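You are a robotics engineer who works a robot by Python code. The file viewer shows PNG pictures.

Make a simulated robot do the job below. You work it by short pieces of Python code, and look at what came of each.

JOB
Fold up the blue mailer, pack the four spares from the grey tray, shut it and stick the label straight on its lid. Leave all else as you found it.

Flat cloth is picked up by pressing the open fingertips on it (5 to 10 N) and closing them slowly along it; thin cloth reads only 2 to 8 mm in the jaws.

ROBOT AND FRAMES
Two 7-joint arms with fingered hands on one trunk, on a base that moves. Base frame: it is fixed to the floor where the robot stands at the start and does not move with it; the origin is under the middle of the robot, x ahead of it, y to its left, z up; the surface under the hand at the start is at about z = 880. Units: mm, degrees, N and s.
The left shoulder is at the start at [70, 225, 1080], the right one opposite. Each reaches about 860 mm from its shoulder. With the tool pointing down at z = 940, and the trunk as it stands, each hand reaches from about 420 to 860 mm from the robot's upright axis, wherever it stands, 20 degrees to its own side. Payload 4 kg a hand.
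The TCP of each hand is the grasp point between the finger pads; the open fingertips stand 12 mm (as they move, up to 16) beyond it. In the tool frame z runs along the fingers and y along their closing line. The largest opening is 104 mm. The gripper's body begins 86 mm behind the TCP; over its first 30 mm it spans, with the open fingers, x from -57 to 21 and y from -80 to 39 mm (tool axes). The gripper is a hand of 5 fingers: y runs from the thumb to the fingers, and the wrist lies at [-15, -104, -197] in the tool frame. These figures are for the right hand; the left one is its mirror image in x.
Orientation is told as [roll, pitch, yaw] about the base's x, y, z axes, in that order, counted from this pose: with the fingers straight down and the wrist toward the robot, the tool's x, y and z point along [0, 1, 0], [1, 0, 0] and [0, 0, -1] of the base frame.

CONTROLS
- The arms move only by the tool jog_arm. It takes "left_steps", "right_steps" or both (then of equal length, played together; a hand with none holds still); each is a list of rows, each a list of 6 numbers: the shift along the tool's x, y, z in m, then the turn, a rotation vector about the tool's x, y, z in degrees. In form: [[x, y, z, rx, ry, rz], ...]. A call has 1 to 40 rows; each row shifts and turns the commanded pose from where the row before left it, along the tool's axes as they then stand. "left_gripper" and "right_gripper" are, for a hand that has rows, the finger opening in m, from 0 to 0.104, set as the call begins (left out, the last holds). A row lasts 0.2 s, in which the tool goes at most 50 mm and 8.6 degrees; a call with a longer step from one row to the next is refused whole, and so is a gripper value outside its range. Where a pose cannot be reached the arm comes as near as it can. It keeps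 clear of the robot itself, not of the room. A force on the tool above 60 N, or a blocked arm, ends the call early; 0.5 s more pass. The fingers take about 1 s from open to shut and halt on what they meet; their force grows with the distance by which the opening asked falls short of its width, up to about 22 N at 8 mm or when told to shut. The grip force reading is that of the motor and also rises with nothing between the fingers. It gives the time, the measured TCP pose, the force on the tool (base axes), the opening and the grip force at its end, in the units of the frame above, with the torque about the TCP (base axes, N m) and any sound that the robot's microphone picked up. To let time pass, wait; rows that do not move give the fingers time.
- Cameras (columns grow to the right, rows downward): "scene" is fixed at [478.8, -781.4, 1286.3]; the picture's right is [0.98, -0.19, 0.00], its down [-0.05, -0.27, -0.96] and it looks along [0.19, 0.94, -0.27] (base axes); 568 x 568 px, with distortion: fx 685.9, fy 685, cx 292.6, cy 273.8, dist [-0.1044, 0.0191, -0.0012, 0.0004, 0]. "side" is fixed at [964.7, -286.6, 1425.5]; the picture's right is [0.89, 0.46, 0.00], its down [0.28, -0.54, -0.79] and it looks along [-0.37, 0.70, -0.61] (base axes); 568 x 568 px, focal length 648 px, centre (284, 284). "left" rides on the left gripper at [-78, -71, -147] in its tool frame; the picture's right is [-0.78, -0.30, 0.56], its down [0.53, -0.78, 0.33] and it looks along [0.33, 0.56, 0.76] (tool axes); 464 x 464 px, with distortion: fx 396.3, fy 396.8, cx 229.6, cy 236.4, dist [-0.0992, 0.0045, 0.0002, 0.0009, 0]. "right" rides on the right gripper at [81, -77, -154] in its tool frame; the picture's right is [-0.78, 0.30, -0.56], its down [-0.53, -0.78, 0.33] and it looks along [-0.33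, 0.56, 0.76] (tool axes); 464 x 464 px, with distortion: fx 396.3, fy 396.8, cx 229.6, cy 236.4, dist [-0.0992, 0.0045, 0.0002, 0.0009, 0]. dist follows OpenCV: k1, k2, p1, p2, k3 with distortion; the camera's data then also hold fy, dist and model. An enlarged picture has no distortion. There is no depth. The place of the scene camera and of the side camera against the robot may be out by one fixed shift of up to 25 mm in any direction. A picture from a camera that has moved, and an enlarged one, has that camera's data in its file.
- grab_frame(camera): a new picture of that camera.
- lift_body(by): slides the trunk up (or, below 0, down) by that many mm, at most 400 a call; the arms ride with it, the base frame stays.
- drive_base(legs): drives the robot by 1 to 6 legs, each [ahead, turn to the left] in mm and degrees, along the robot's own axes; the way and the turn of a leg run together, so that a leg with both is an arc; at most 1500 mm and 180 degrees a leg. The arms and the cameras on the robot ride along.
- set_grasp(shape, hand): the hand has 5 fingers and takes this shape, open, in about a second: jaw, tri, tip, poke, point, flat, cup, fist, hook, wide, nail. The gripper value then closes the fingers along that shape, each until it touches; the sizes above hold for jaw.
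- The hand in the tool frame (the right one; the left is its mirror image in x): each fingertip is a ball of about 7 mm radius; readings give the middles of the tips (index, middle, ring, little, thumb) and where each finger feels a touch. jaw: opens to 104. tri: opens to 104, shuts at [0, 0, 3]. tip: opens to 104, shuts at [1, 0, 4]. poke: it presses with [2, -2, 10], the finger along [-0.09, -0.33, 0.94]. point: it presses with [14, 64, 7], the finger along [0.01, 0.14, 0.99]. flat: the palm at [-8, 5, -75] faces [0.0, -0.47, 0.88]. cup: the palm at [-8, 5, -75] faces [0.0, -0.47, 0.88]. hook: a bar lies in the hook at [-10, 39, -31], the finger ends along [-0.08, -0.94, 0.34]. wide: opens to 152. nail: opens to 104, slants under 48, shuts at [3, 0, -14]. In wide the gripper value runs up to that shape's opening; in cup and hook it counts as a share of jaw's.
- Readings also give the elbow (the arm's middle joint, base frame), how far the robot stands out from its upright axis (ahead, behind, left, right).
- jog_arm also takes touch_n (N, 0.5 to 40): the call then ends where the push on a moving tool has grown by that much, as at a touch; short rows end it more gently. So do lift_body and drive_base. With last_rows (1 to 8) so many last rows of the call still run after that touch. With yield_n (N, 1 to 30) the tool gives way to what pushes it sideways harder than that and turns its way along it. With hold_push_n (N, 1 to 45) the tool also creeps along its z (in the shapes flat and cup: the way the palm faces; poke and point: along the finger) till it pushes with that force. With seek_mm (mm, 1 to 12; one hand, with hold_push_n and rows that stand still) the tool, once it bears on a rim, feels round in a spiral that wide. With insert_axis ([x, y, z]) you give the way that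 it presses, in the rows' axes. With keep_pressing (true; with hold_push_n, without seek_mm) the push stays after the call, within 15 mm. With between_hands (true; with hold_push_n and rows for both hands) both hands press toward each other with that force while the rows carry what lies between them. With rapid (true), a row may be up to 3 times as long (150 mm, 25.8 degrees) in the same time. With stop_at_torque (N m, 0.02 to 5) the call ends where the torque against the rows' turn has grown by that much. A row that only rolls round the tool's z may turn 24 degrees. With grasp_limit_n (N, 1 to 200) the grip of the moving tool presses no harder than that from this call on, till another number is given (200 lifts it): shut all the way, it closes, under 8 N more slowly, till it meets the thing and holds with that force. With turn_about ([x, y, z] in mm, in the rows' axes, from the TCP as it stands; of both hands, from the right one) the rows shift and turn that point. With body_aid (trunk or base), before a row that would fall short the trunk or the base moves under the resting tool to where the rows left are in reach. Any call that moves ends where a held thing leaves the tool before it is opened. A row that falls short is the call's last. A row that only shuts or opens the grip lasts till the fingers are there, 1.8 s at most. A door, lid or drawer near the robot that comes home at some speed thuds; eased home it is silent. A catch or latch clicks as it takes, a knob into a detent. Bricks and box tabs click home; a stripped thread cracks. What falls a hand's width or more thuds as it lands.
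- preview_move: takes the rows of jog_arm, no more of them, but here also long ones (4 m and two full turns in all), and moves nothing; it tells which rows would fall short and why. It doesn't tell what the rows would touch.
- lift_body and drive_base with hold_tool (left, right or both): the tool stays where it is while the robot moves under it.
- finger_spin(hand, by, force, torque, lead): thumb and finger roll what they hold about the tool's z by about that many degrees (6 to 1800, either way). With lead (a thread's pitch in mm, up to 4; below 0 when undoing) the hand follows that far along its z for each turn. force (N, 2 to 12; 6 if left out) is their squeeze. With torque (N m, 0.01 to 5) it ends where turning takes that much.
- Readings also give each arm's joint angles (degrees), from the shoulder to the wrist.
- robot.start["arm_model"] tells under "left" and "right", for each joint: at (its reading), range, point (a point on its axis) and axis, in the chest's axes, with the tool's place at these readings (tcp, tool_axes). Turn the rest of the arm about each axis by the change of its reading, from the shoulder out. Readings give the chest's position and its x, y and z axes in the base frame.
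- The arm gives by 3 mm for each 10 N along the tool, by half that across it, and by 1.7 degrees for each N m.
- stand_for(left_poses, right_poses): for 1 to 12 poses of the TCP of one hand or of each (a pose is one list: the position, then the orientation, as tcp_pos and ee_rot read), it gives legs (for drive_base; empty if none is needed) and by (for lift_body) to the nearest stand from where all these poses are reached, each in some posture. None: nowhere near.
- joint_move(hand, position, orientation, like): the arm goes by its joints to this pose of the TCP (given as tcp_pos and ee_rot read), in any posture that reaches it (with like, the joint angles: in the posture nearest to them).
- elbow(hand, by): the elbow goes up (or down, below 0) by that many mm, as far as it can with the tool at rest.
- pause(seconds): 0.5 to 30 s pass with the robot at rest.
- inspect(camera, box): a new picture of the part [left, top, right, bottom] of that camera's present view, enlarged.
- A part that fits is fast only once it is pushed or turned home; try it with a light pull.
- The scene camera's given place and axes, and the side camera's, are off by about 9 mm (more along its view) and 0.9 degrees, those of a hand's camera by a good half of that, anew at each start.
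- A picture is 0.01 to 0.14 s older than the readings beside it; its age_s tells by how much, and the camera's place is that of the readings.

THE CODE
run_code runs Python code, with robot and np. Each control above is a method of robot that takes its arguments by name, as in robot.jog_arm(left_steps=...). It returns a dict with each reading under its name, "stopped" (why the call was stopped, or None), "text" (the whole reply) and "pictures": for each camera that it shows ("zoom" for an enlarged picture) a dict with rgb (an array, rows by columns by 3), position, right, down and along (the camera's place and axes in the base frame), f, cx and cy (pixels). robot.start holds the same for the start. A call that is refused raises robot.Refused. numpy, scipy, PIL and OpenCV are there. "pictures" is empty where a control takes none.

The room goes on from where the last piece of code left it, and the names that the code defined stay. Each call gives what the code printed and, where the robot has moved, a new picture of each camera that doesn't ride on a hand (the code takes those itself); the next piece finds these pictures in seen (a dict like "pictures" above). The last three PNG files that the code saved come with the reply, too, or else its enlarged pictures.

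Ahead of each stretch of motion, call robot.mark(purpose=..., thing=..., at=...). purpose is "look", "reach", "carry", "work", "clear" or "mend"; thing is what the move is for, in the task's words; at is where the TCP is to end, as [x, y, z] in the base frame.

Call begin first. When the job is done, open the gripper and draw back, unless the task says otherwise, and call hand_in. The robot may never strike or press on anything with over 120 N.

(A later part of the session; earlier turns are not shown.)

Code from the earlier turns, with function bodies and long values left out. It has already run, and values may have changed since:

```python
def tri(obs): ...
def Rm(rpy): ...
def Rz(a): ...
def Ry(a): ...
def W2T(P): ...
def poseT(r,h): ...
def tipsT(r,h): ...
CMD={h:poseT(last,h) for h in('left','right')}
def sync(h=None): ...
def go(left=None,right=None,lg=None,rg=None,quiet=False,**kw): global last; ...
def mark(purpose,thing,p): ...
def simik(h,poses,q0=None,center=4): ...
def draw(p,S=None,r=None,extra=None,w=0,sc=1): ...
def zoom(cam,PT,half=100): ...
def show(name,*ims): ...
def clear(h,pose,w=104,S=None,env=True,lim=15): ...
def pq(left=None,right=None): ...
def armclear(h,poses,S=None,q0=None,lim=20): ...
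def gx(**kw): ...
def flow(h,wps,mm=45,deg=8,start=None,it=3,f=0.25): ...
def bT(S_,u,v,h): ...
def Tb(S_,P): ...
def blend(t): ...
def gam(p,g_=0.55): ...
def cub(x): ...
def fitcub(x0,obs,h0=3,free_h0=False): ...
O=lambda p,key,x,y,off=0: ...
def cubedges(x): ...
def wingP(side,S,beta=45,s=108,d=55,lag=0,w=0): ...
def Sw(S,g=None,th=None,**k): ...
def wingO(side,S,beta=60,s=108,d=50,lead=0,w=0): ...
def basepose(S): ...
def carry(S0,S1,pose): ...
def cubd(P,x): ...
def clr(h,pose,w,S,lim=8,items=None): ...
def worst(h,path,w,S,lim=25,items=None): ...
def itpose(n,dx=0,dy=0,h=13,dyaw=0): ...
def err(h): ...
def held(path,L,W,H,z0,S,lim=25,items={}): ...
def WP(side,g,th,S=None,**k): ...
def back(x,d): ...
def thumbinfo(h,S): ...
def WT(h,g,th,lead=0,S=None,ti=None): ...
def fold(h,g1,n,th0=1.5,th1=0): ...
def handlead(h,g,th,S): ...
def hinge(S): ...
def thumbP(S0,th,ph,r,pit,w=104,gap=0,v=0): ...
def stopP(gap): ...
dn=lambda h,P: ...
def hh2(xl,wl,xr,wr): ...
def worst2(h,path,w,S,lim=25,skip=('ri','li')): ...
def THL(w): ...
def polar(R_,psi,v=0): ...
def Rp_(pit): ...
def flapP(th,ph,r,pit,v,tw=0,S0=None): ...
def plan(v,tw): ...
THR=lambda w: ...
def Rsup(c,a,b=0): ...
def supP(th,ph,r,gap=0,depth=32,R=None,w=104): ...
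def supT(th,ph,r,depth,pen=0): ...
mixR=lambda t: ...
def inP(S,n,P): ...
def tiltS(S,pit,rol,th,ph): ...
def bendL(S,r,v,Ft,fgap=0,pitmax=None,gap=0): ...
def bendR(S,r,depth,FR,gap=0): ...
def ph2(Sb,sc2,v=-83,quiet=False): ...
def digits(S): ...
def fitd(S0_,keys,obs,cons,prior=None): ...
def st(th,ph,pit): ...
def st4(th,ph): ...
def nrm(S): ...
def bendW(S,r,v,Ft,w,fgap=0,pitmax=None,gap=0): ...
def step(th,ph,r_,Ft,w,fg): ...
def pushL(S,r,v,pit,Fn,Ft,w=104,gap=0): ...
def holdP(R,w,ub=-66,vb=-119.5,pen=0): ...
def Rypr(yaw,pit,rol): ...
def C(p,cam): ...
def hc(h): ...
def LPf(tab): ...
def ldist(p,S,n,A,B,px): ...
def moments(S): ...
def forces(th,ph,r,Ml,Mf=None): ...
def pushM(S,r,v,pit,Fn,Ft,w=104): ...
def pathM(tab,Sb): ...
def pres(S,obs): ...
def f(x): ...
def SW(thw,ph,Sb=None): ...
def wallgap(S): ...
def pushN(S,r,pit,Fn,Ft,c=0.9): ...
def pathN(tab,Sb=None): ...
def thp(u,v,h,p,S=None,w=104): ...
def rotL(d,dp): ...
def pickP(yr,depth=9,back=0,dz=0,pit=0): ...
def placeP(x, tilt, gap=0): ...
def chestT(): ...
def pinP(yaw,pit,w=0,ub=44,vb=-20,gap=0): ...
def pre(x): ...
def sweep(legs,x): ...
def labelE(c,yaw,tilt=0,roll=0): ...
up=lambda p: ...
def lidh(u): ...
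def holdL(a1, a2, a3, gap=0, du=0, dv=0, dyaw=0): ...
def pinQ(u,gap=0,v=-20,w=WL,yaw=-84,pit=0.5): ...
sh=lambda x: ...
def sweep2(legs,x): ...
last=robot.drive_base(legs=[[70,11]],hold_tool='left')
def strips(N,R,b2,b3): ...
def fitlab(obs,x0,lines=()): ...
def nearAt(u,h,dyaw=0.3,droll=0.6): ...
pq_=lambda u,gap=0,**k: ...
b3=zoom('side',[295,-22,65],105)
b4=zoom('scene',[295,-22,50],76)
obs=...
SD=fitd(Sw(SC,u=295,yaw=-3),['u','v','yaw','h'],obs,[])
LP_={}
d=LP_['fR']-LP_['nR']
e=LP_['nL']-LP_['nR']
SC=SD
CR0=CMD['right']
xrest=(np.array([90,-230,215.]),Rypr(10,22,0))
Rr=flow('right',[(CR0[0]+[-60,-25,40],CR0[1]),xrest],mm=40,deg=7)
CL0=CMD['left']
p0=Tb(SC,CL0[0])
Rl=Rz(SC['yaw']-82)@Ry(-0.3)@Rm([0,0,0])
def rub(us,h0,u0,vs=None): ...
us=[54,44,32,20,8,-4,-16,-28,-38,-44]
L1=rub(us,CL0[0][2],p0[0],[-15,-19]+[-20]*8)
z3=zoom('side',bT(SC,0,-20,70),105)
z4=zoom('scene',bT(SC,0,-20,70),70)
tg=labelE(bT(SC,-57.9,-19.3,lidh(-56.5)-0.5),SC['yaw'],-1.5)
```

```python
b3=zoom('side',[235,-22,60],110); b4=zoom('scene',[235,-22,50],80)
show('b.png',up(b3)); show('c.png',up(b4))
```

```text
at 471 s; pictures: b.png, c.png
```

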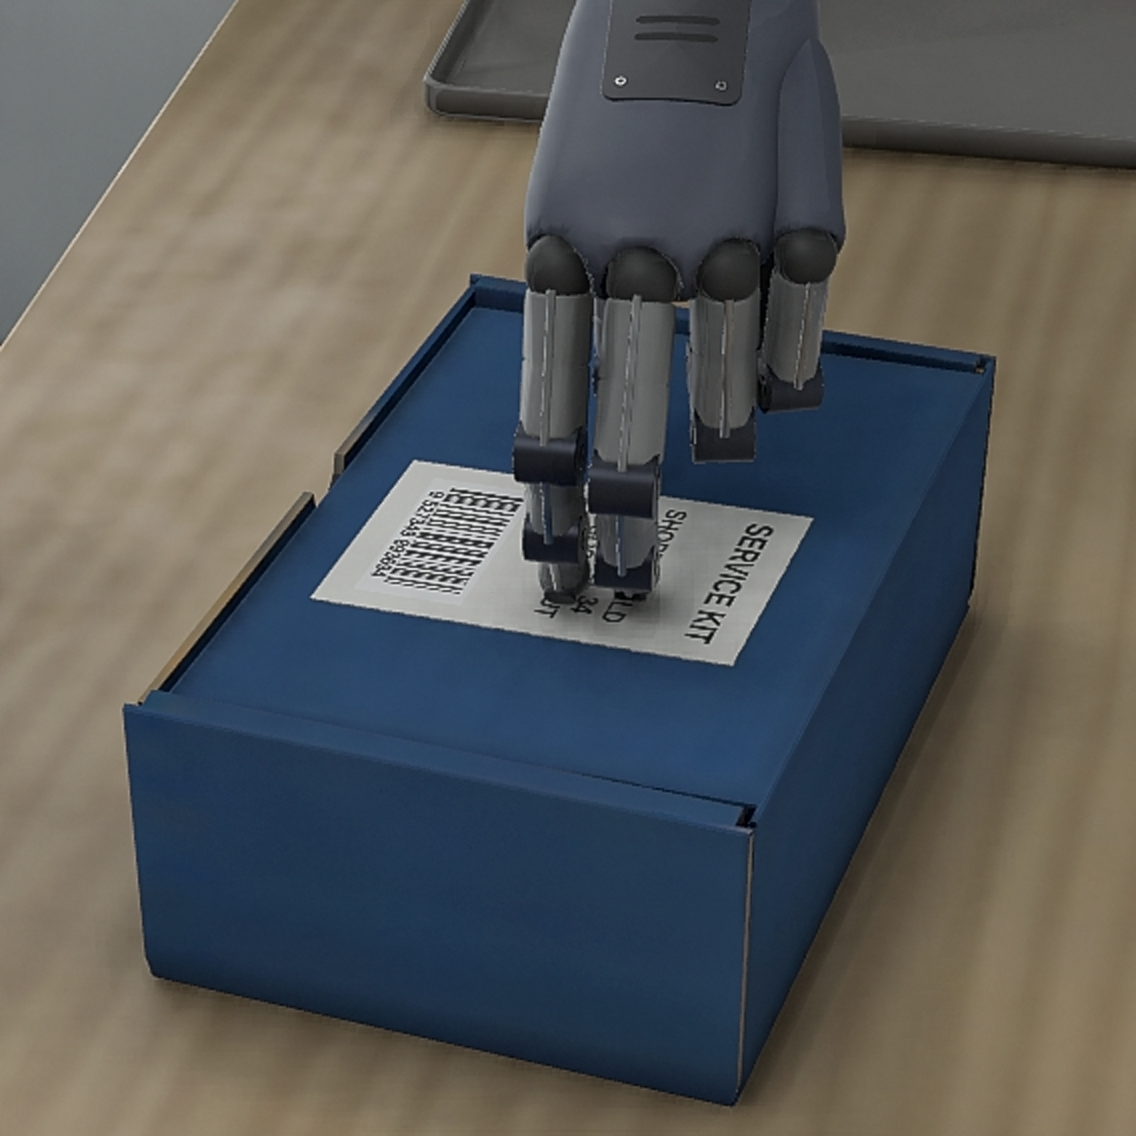

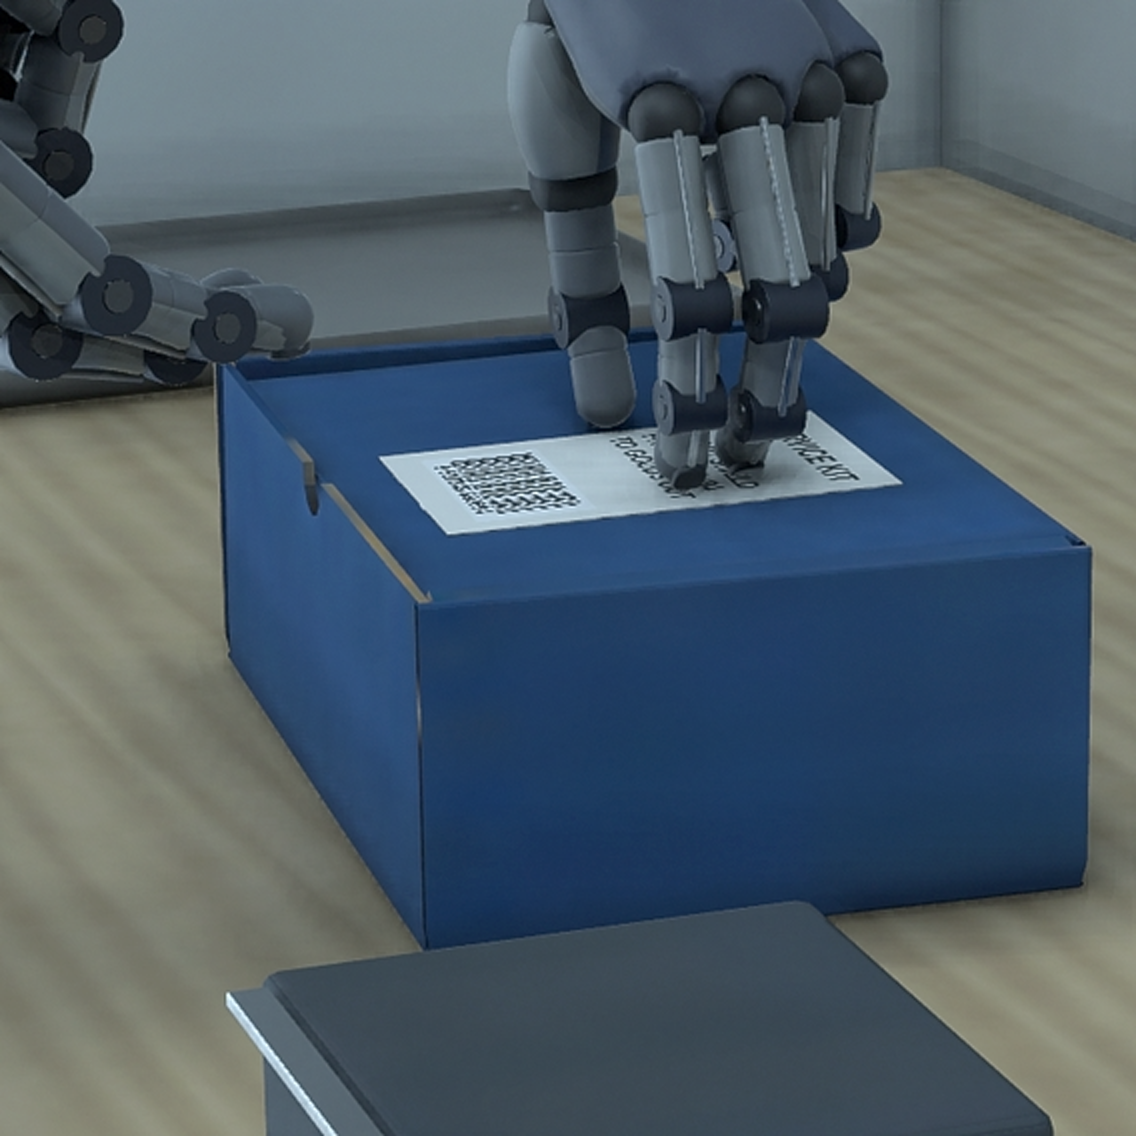

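```python
obs=[(b3,'outR',-79.9,-121.9,152/2,974/2),(b3,'outR',-79.9,-204.5,124/2,707/2),(b3,'outR',79.9,-204.5,753/2,829/2),(b3,'outR',79.9,-121.9,736/2,1103/2),(b3,'outL',79.9,204.5,995/2,358/2),(b3,'outL',-79.9,204.5,471/2,276/2),
     (b4,'outR',79.9,-121.9,1085/2,882/2),(b4,'outR',79.9,-204.5,1091/2,548/2),(b4,'outR',-79.9,-204.5,417/2,605/2),(b4,'outL',-79.9,121.9,230/2,655/2)]
SC=fitd(Sw(SC,u=240,yaw=-11),['u','v','yaw','h'],obs,[])
for k,a,b in[('nL',(379,457),(414,460)),('nR',(446,534),(310,598)),('fR',(903,484),(733,665))]:
    X,e=tri([(b4,a[0]/2,a[1]/2),(b3,b[0]/2,b[1]/2)]); LP_[k]=Tb(SC,W2T(X)); print(k,LP_[k].round(1),np.round(e,1))
d=LP_['fR']-LP_['nR']; e=LP_['nL']-LP_['nR']; print('skew',np.degrees(np.arctan2(d[1],d[0])).round(2),np.degrees(np.arctan2(-e[0],e[1])).round(2),'centre',((LP_['nL']+LP_['fR'])/2).round(1))
print([Tb(SC,p).round(1) for p in tipsT(last,'left')]); CL0=CMD['left']; p0=Tb(SC,CL0[0]); print(p0)
Rl=Rz(SC['yaw']-82)@Ry(-0.3)@Rm([0,0,0])
def dabP(u,dh,v=-20): return (bT(SC,u,v,CL0[0][2]+0.0268*(u-p0[0])+dh-SC['h']),Rl)
D1=[(CL0[0]+[0,0,7],CL0[1]),dabP(-4,8,-17),dabP(-14,4),dabP(-14,0.5)]
D2=[dabP(-14,6),dabP(-28,9),dabP(-42,5),dabP(-42,0.5)]
simik('left',D1+D2); print(min(hh2(x,40,poseT(last,'right'),70)[0] for x in D1+D2))
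mark('work','label',D1[-1][0])
r=gx(left=D1,lg=36,quiet=True); r=gx(left=[D1[-1]]*2,hold_push_n=9); sync('left'); print([Tb(SC,p).round(1) for p in tipsT(last,'left')])
mark('work','label',D2[-1][0])
r=gx(left=D2,quiet=True); r=gx(left=[D2[-1]]*2,hold_push_n=9); sync('left'); print([Tb(SC,p).round(1) for p in tipsT(last,'left')])
z3=zoom('side',bT(SC,0,-20,70),105); z4=zoom('scene',bT(SC,0,-20,70),70)
tg=labelE(bT(SC,-57.9,-19.3,lidh(-56.5)-0.5),SC['yaw'],-1.5)
show('a.png',draw(z4,extra=tg),draw(z3,extra=tg))
```

```text
{'u': 243.1, 'v': -36.1, 'yaw': -8.3, 'h': 0.8} res 1.0 []
nL [-58.1  18.2  82.1] [0.1 0.1]
nR [-58.  -56.8  82.1] [0.1 0.1]
fR [ 55.3 -56.5  85.3] [0.2 0.2]
skew 0.13 0.02 centre [ -1.4 -19.2  83.7]
[array([  6.6, -37.6,  91.9]), array([ 22.8, -32.5,  92.2]), array([ 31.6,   6.8, 152. ]), array([ 42. ,  10.6, 157.2]), array([ 4. , 25.5, 93. ])]
[ 9.2 -5.3 96.2]
left ik maxerr 0.0 min margin 45 end q [ 75.  47. -80.  98.  97. -56. -29.] min elbow h 294
159
left p [223.5 -54.7  94.1] rpy [ -0.3  -0.3 -90.2] cmd-err [-2.9 -0.8 -1.2] 0.3 F [-0.   0.6  9. ] w 36.2 g 0.1 q [ 81.  44. -88.  92. 104. -54. -34.]
  | left_touch: [-, [12.9, 22.7, 12.4], -, -, [-2.9, -29.5, 12.1]]
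  | left joints allow a turn about the tool's z of: [140.0, -190.0]
[array([-22.7, -47.1,  90.6]), array([ -4.4, -43.4,  90.1]), array([  7.1,  -9.5, 148.7]), array([ 17.8,  -7.5, 154.7]), array([-21.3,   5. ,  91.5])]
STOPPED: stopped in row 2 (left hand): the held thing left the tool; the commanded pose is now the measured one
left p [199.3 -47.9  94.3] rpy [ -0.2  -0.2 -90.1] cmd-err [ 0.6  2.  -0.3] 0.3 F [ 0.2 -0.9  2.9] w 34.9 g 0.0 q [ 81.  47. -88.  98. 101. -53. -30.]
  | left_touch: [[-4.7, 27.0, 12.2], [13.8, 23.7, 11.2], -, -, [-3.7, -29.8, 12.2]]
  | left joints allow a turn about the tool's z of: [150.0, -180.0]
  | stopped in row 2 (left hand): the held thing left the tool; the commanded pose is now the measured one
Traceback (most recent call last):
  File "code295", line 17, in <module>
    r=gx(left=D2,quiet=True); r=gx(left=[D2[-1]]*2,hold_push_n=9); sync('left'); print([Tb(SC,p).round(1) for p in tipsT(last,'left')])
                                ~~^^^^^^^^^^^^^^^^^^^^^^^^^^^^^^^
  File "code67", line 5, in gx
    if r['stopped']: raise Stop(r['stopped'])
                     ^^^^^^^^^^^^^^^^^^^^^^^^
Stop: stopped in row 2 (left hand): the held thing left the tool; the commanded pose is now the measured one
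at 476 s; pictures: scene, side
```

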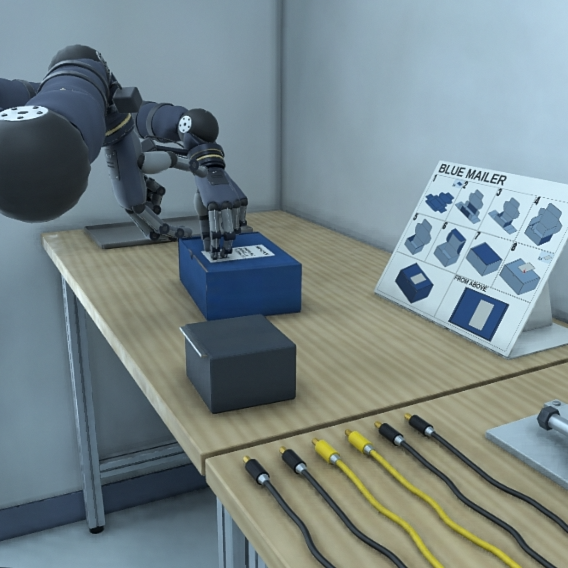

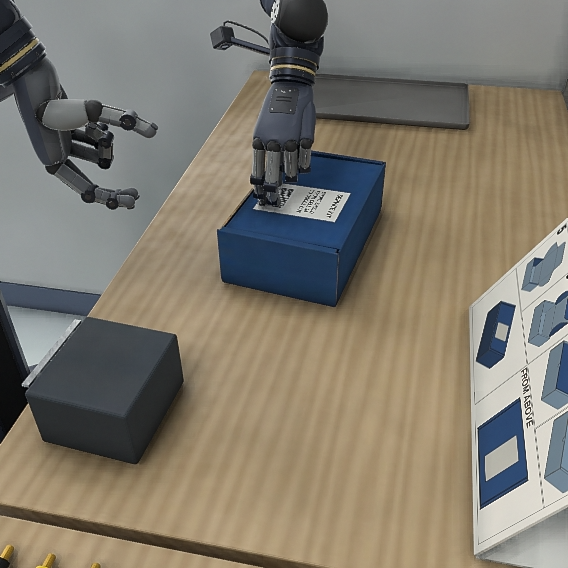

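```python
CL0=CMD['left']; print([Tb(SC,p).round(1) for p in tipsT(last,'left')])
x=(CL0[0]+[0,0,-2.5],CL0[1])
r=go(left=[x,x,x])
print([Tb(SC,p).round(1) for p in tipsT(last,'left')],last['left_mean force'] if 'left_mean force' in last else '')
```

```text
[array([-47.6, -43.9,  90.7]), array([-29.7, -41.3,  90.8]), array([-18.5,  -7.9, 149.4]), array([ -7.6,  -3.6, 155.9]), array([-44.9,   8.9,  90.9])]
left p [199.2 -48.3  94.2] rpy [  0.   -0.3 -90. ] cmd-err [-0.  -0.4  2.4] 0.2 F [-0.5  0.3  7.2] w 36.9 g 0.1 q [ 80.  47. -88.  98. 101. -53. -30.]
  | left_touch: [-, [12.2, 23.5, 12.2], -, -, [-3.6, -31.7, 12.2]]
  | left joints allow a turn about the tool's z of: [150.0, -180.0]
[array([-47.5, -44.3,  90.6]), array([-29.6, -41.7,  90.7]), array([-18.7,  -8.2, 149.4]), array([ -7.8,  -3.8, 156. ]), array([-44.9,   8.5,  90.8])] [0.4, 0.75, 7.58]
at 476 s; pictures: scene, side
```

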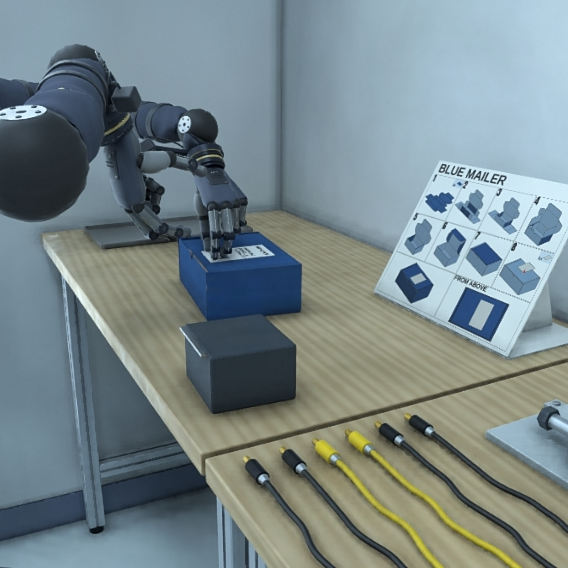

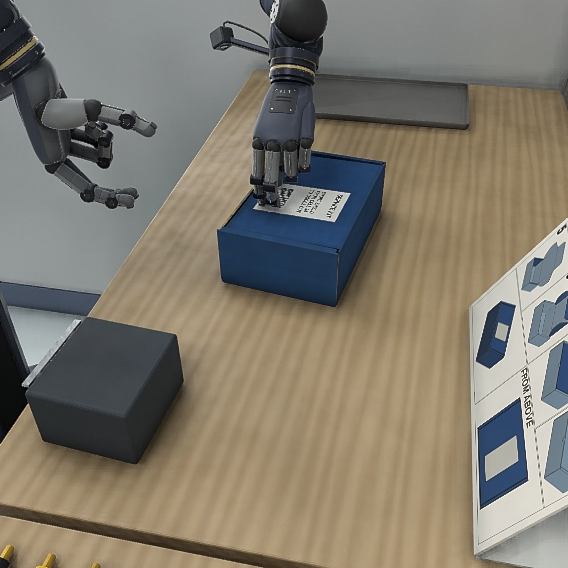

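```python
CL0=CMD['left']; CR0=CMD['right']
xe=(np.array([130,150,240.]),Rz(-50)@Ry(-8)@Rm([0,0,0]))
Lz=[(CL0[0]+[0,0,12],CL0[1])]; Lz+=flow('left',[(CL0[0]+[-3,10,70],CL0[1]),xe],mm=38,deg=7,start=Lz[0])
print(worst2('left',Lz[1:],104,SC,30,skip=('ri','li')),clear('left',xe,104,SC,lim=60),armclear('left',Lz,None,lim=50)); simik('left',Lz)
mark('clear','mailer',xe[0])
r=go(left=Lz,right=[CR0]*len(Lz),lg=104,rg=104)
last=robot.pause(seconds=2)
b3=zoom('side',[243,-36,55],110); b4=zoom('scene',[243,-36,50],76)
show('b.png',up(b3)); show('c.png',up(b4))
```

```text
{} {} {}
left ik maxerr 0.0 min margin 11 end q [ 88.  95. -73. 133.  97. -56.   5.] min elbow h 315
left p [131.8 150.2 239.7] rpy [  0.   -8.  -49.8] cmd-err [ 1.8  0.2 -0.3] 0.2 F [0.1 0.2 0.1] w 102.9 g 0.1 q [ 93.  94. -78. 133.  96. -57.   6.]
right p [  94.3 -231.8  217.5] rpy [   0.1   67.9 -169.7] cmd-err [ 4.3 -1.8  2.5] 0.2 F [ 0.1 -0.2  0.4] w 97.0 g 0.1 q [  81.   43.  -72.  134. -114.   89.   62.]
  | left joints allow a turn about the tool's z of: [190.0, -50.0]
  | right joints allow a turn about the tool's z of: [190.0, -110.0]
at 482 s; pictures: scene, side, b.png, c.png
```

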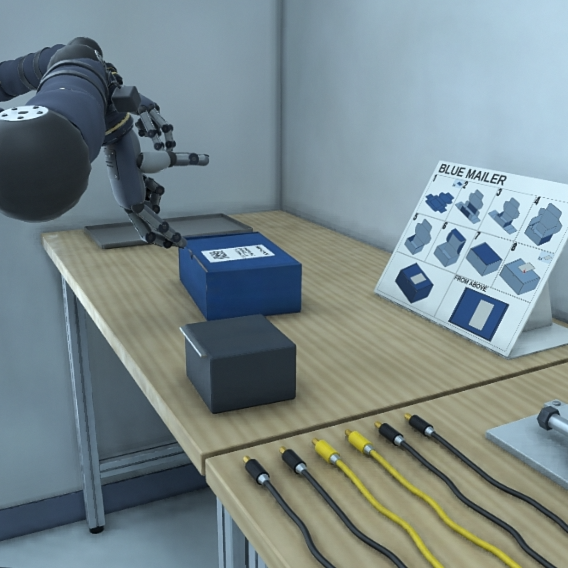

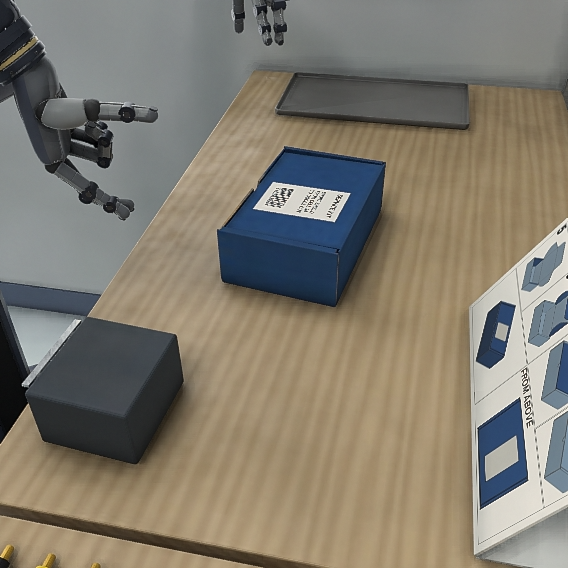

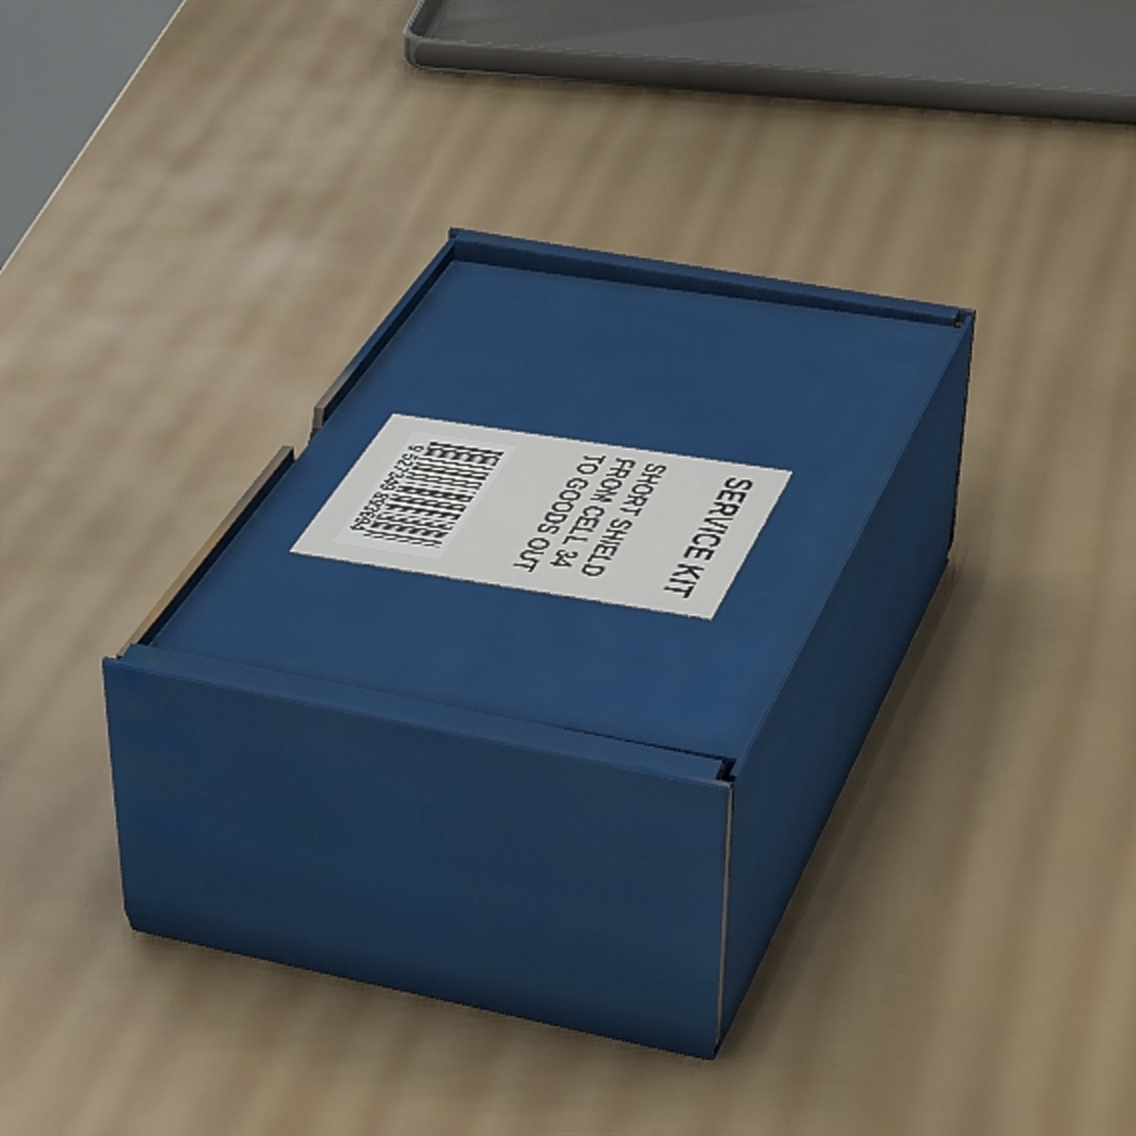

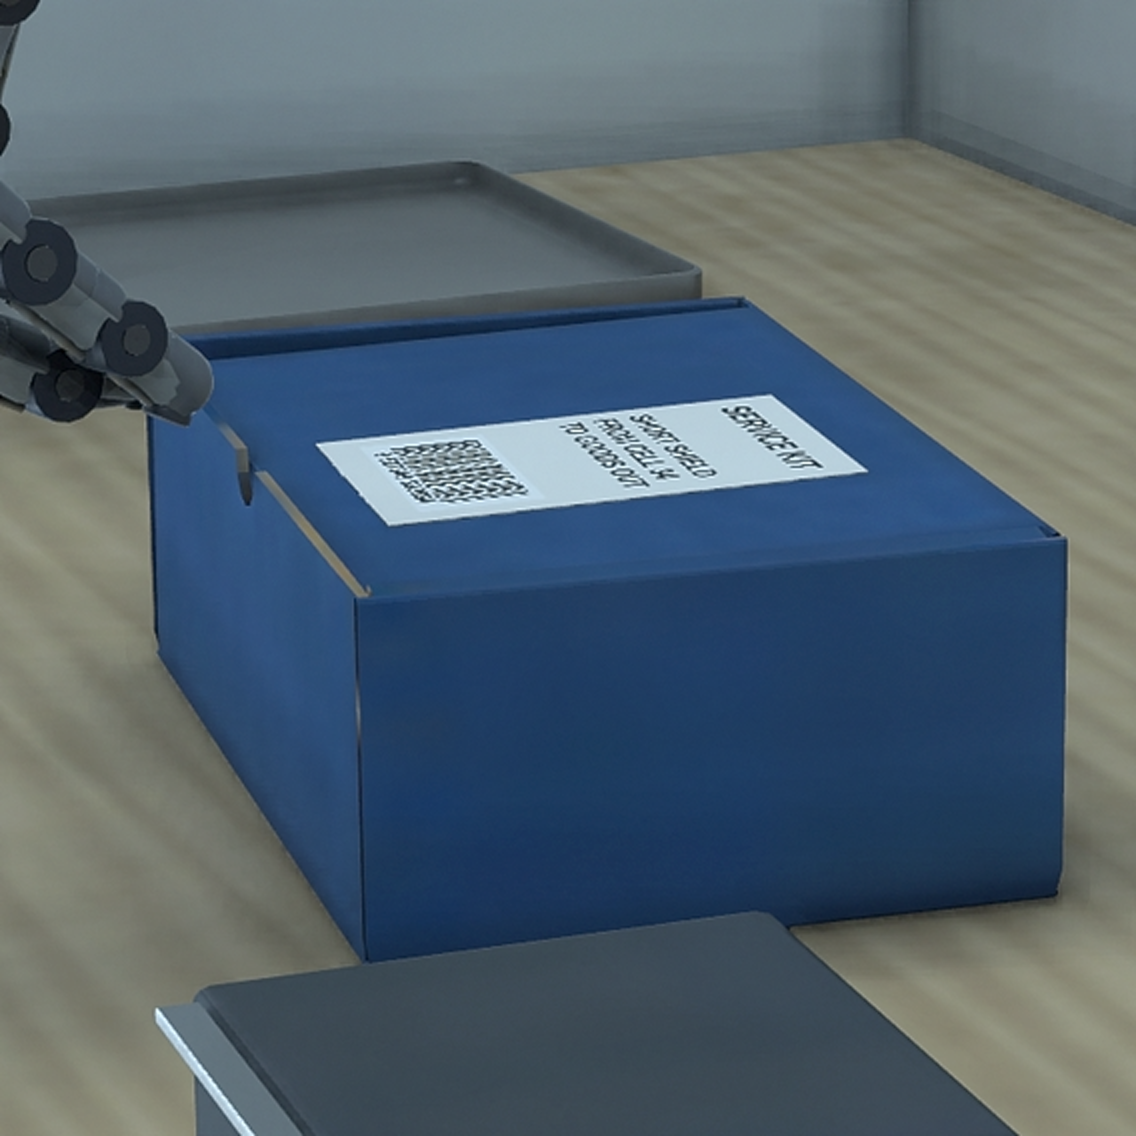

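```python
for k,a,b in[('nL',(316,444),(393,413)),('nR',(388,525),(289,551)),('fR',(868,472),(711,619)),('fL',(771,395),(792,472))]:
    X,e=tri([(b4,a[0]/2,a[1]/2),(b3,b[0]/2,b[1]/2)]); LP_[k]=Tb(SC,W2T(X)); print(k,LP_[k].round(1),np.round(e,1))
d=LP_['fR']+LP_['fL']-LP_['nR']-LP_['nL']; e=LP_['nL']+LP_['fL']-LP_['nR']-LP_['fR']; print('skew',np.degrees(np.arctan2(d[1],d[0])).round(2),np.degrees(np.arctan2(-e[0],e[1])).round(2),'centre',np.mean(list(LP_.values()),0).round(1))
s0=robot.start['pictures']
n1=robot.grab_frame(camera='side')['pictures']['side']['rgb']; n2=robot.grab_frame(camera='scene')['pictures']['scene']['rgb']
show('a.png',np.asarray(s0['side']['rgb']).astype(np.uint8),np.asarray(n1).astype(np.uint8)); show('b.png',np.asarray(s0['scene']['rgb']).astype(np.uint8),np.asarray(n2).astype(np.uint8))
print(clear('right',poseT(last,'right'),104,SC,lim=150),clear('left',poseT(last,'left'),104,SC,lim=150))
```

```text
nL [-58.1  18.2  82.2] [0.2 0.2]
nR [-57.9 -57.2  82.3] [0.1 0.1]
fR [ 55.1 -57.1  85.4] [0.2 0.2]
fL [54.7 18.1 85.5] [0.1 0.1]
skew -0.01 0.23 centre [ -1.6 -19.5  83.9]
{'disp': (110, 'ix2'), 'label': (122, 'ix2'), 'bar': (119, 'ix2'), 'front': (121, 'ri2'), 'lid': (131, 'ri2'), 'flap': (134, 'ri2'), 'eFR': (123, 'ri2'), 'outR': (119, 'ri2'), 'rimR': (121, 'ri2'), 'inR': (125, 'ri2'), 'wR': (134, 'ri2')} {}
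at 484 s; pictures: a.png, b.png
```

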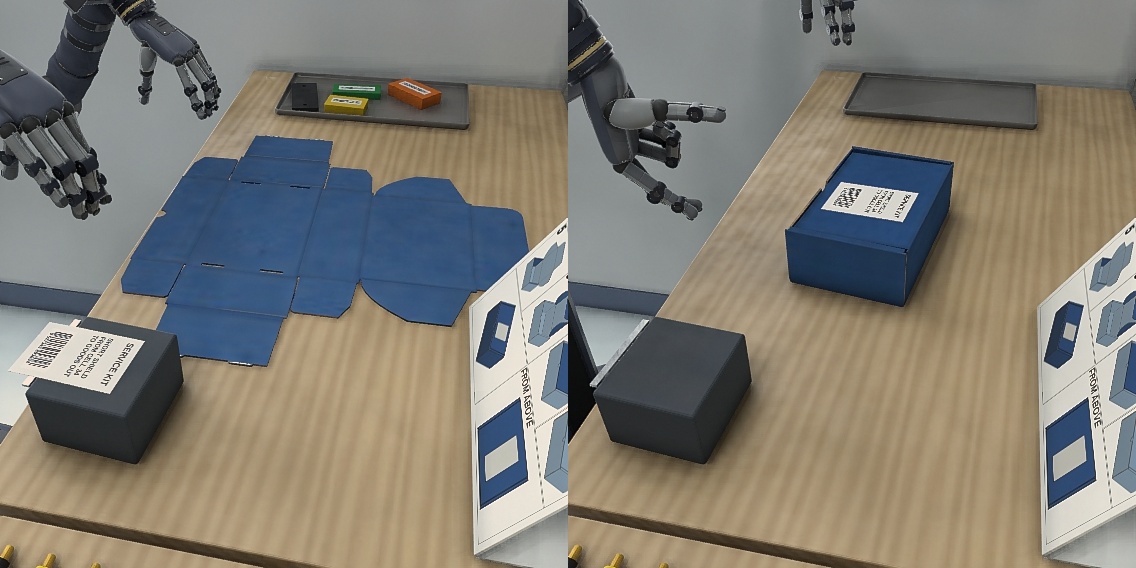

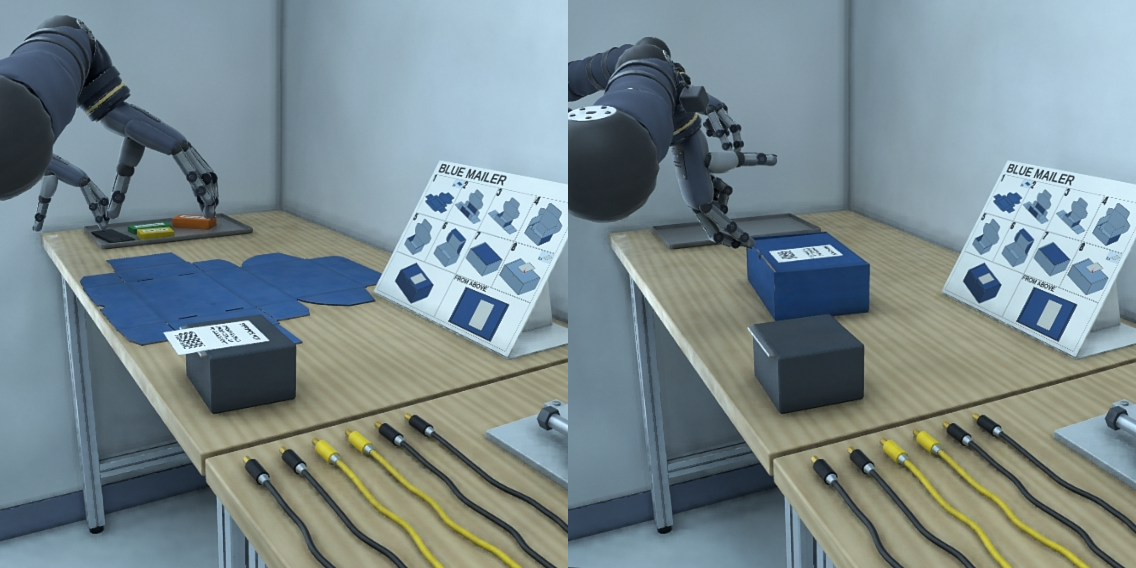

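Request:
hand_in()

```text
Handed in.
```

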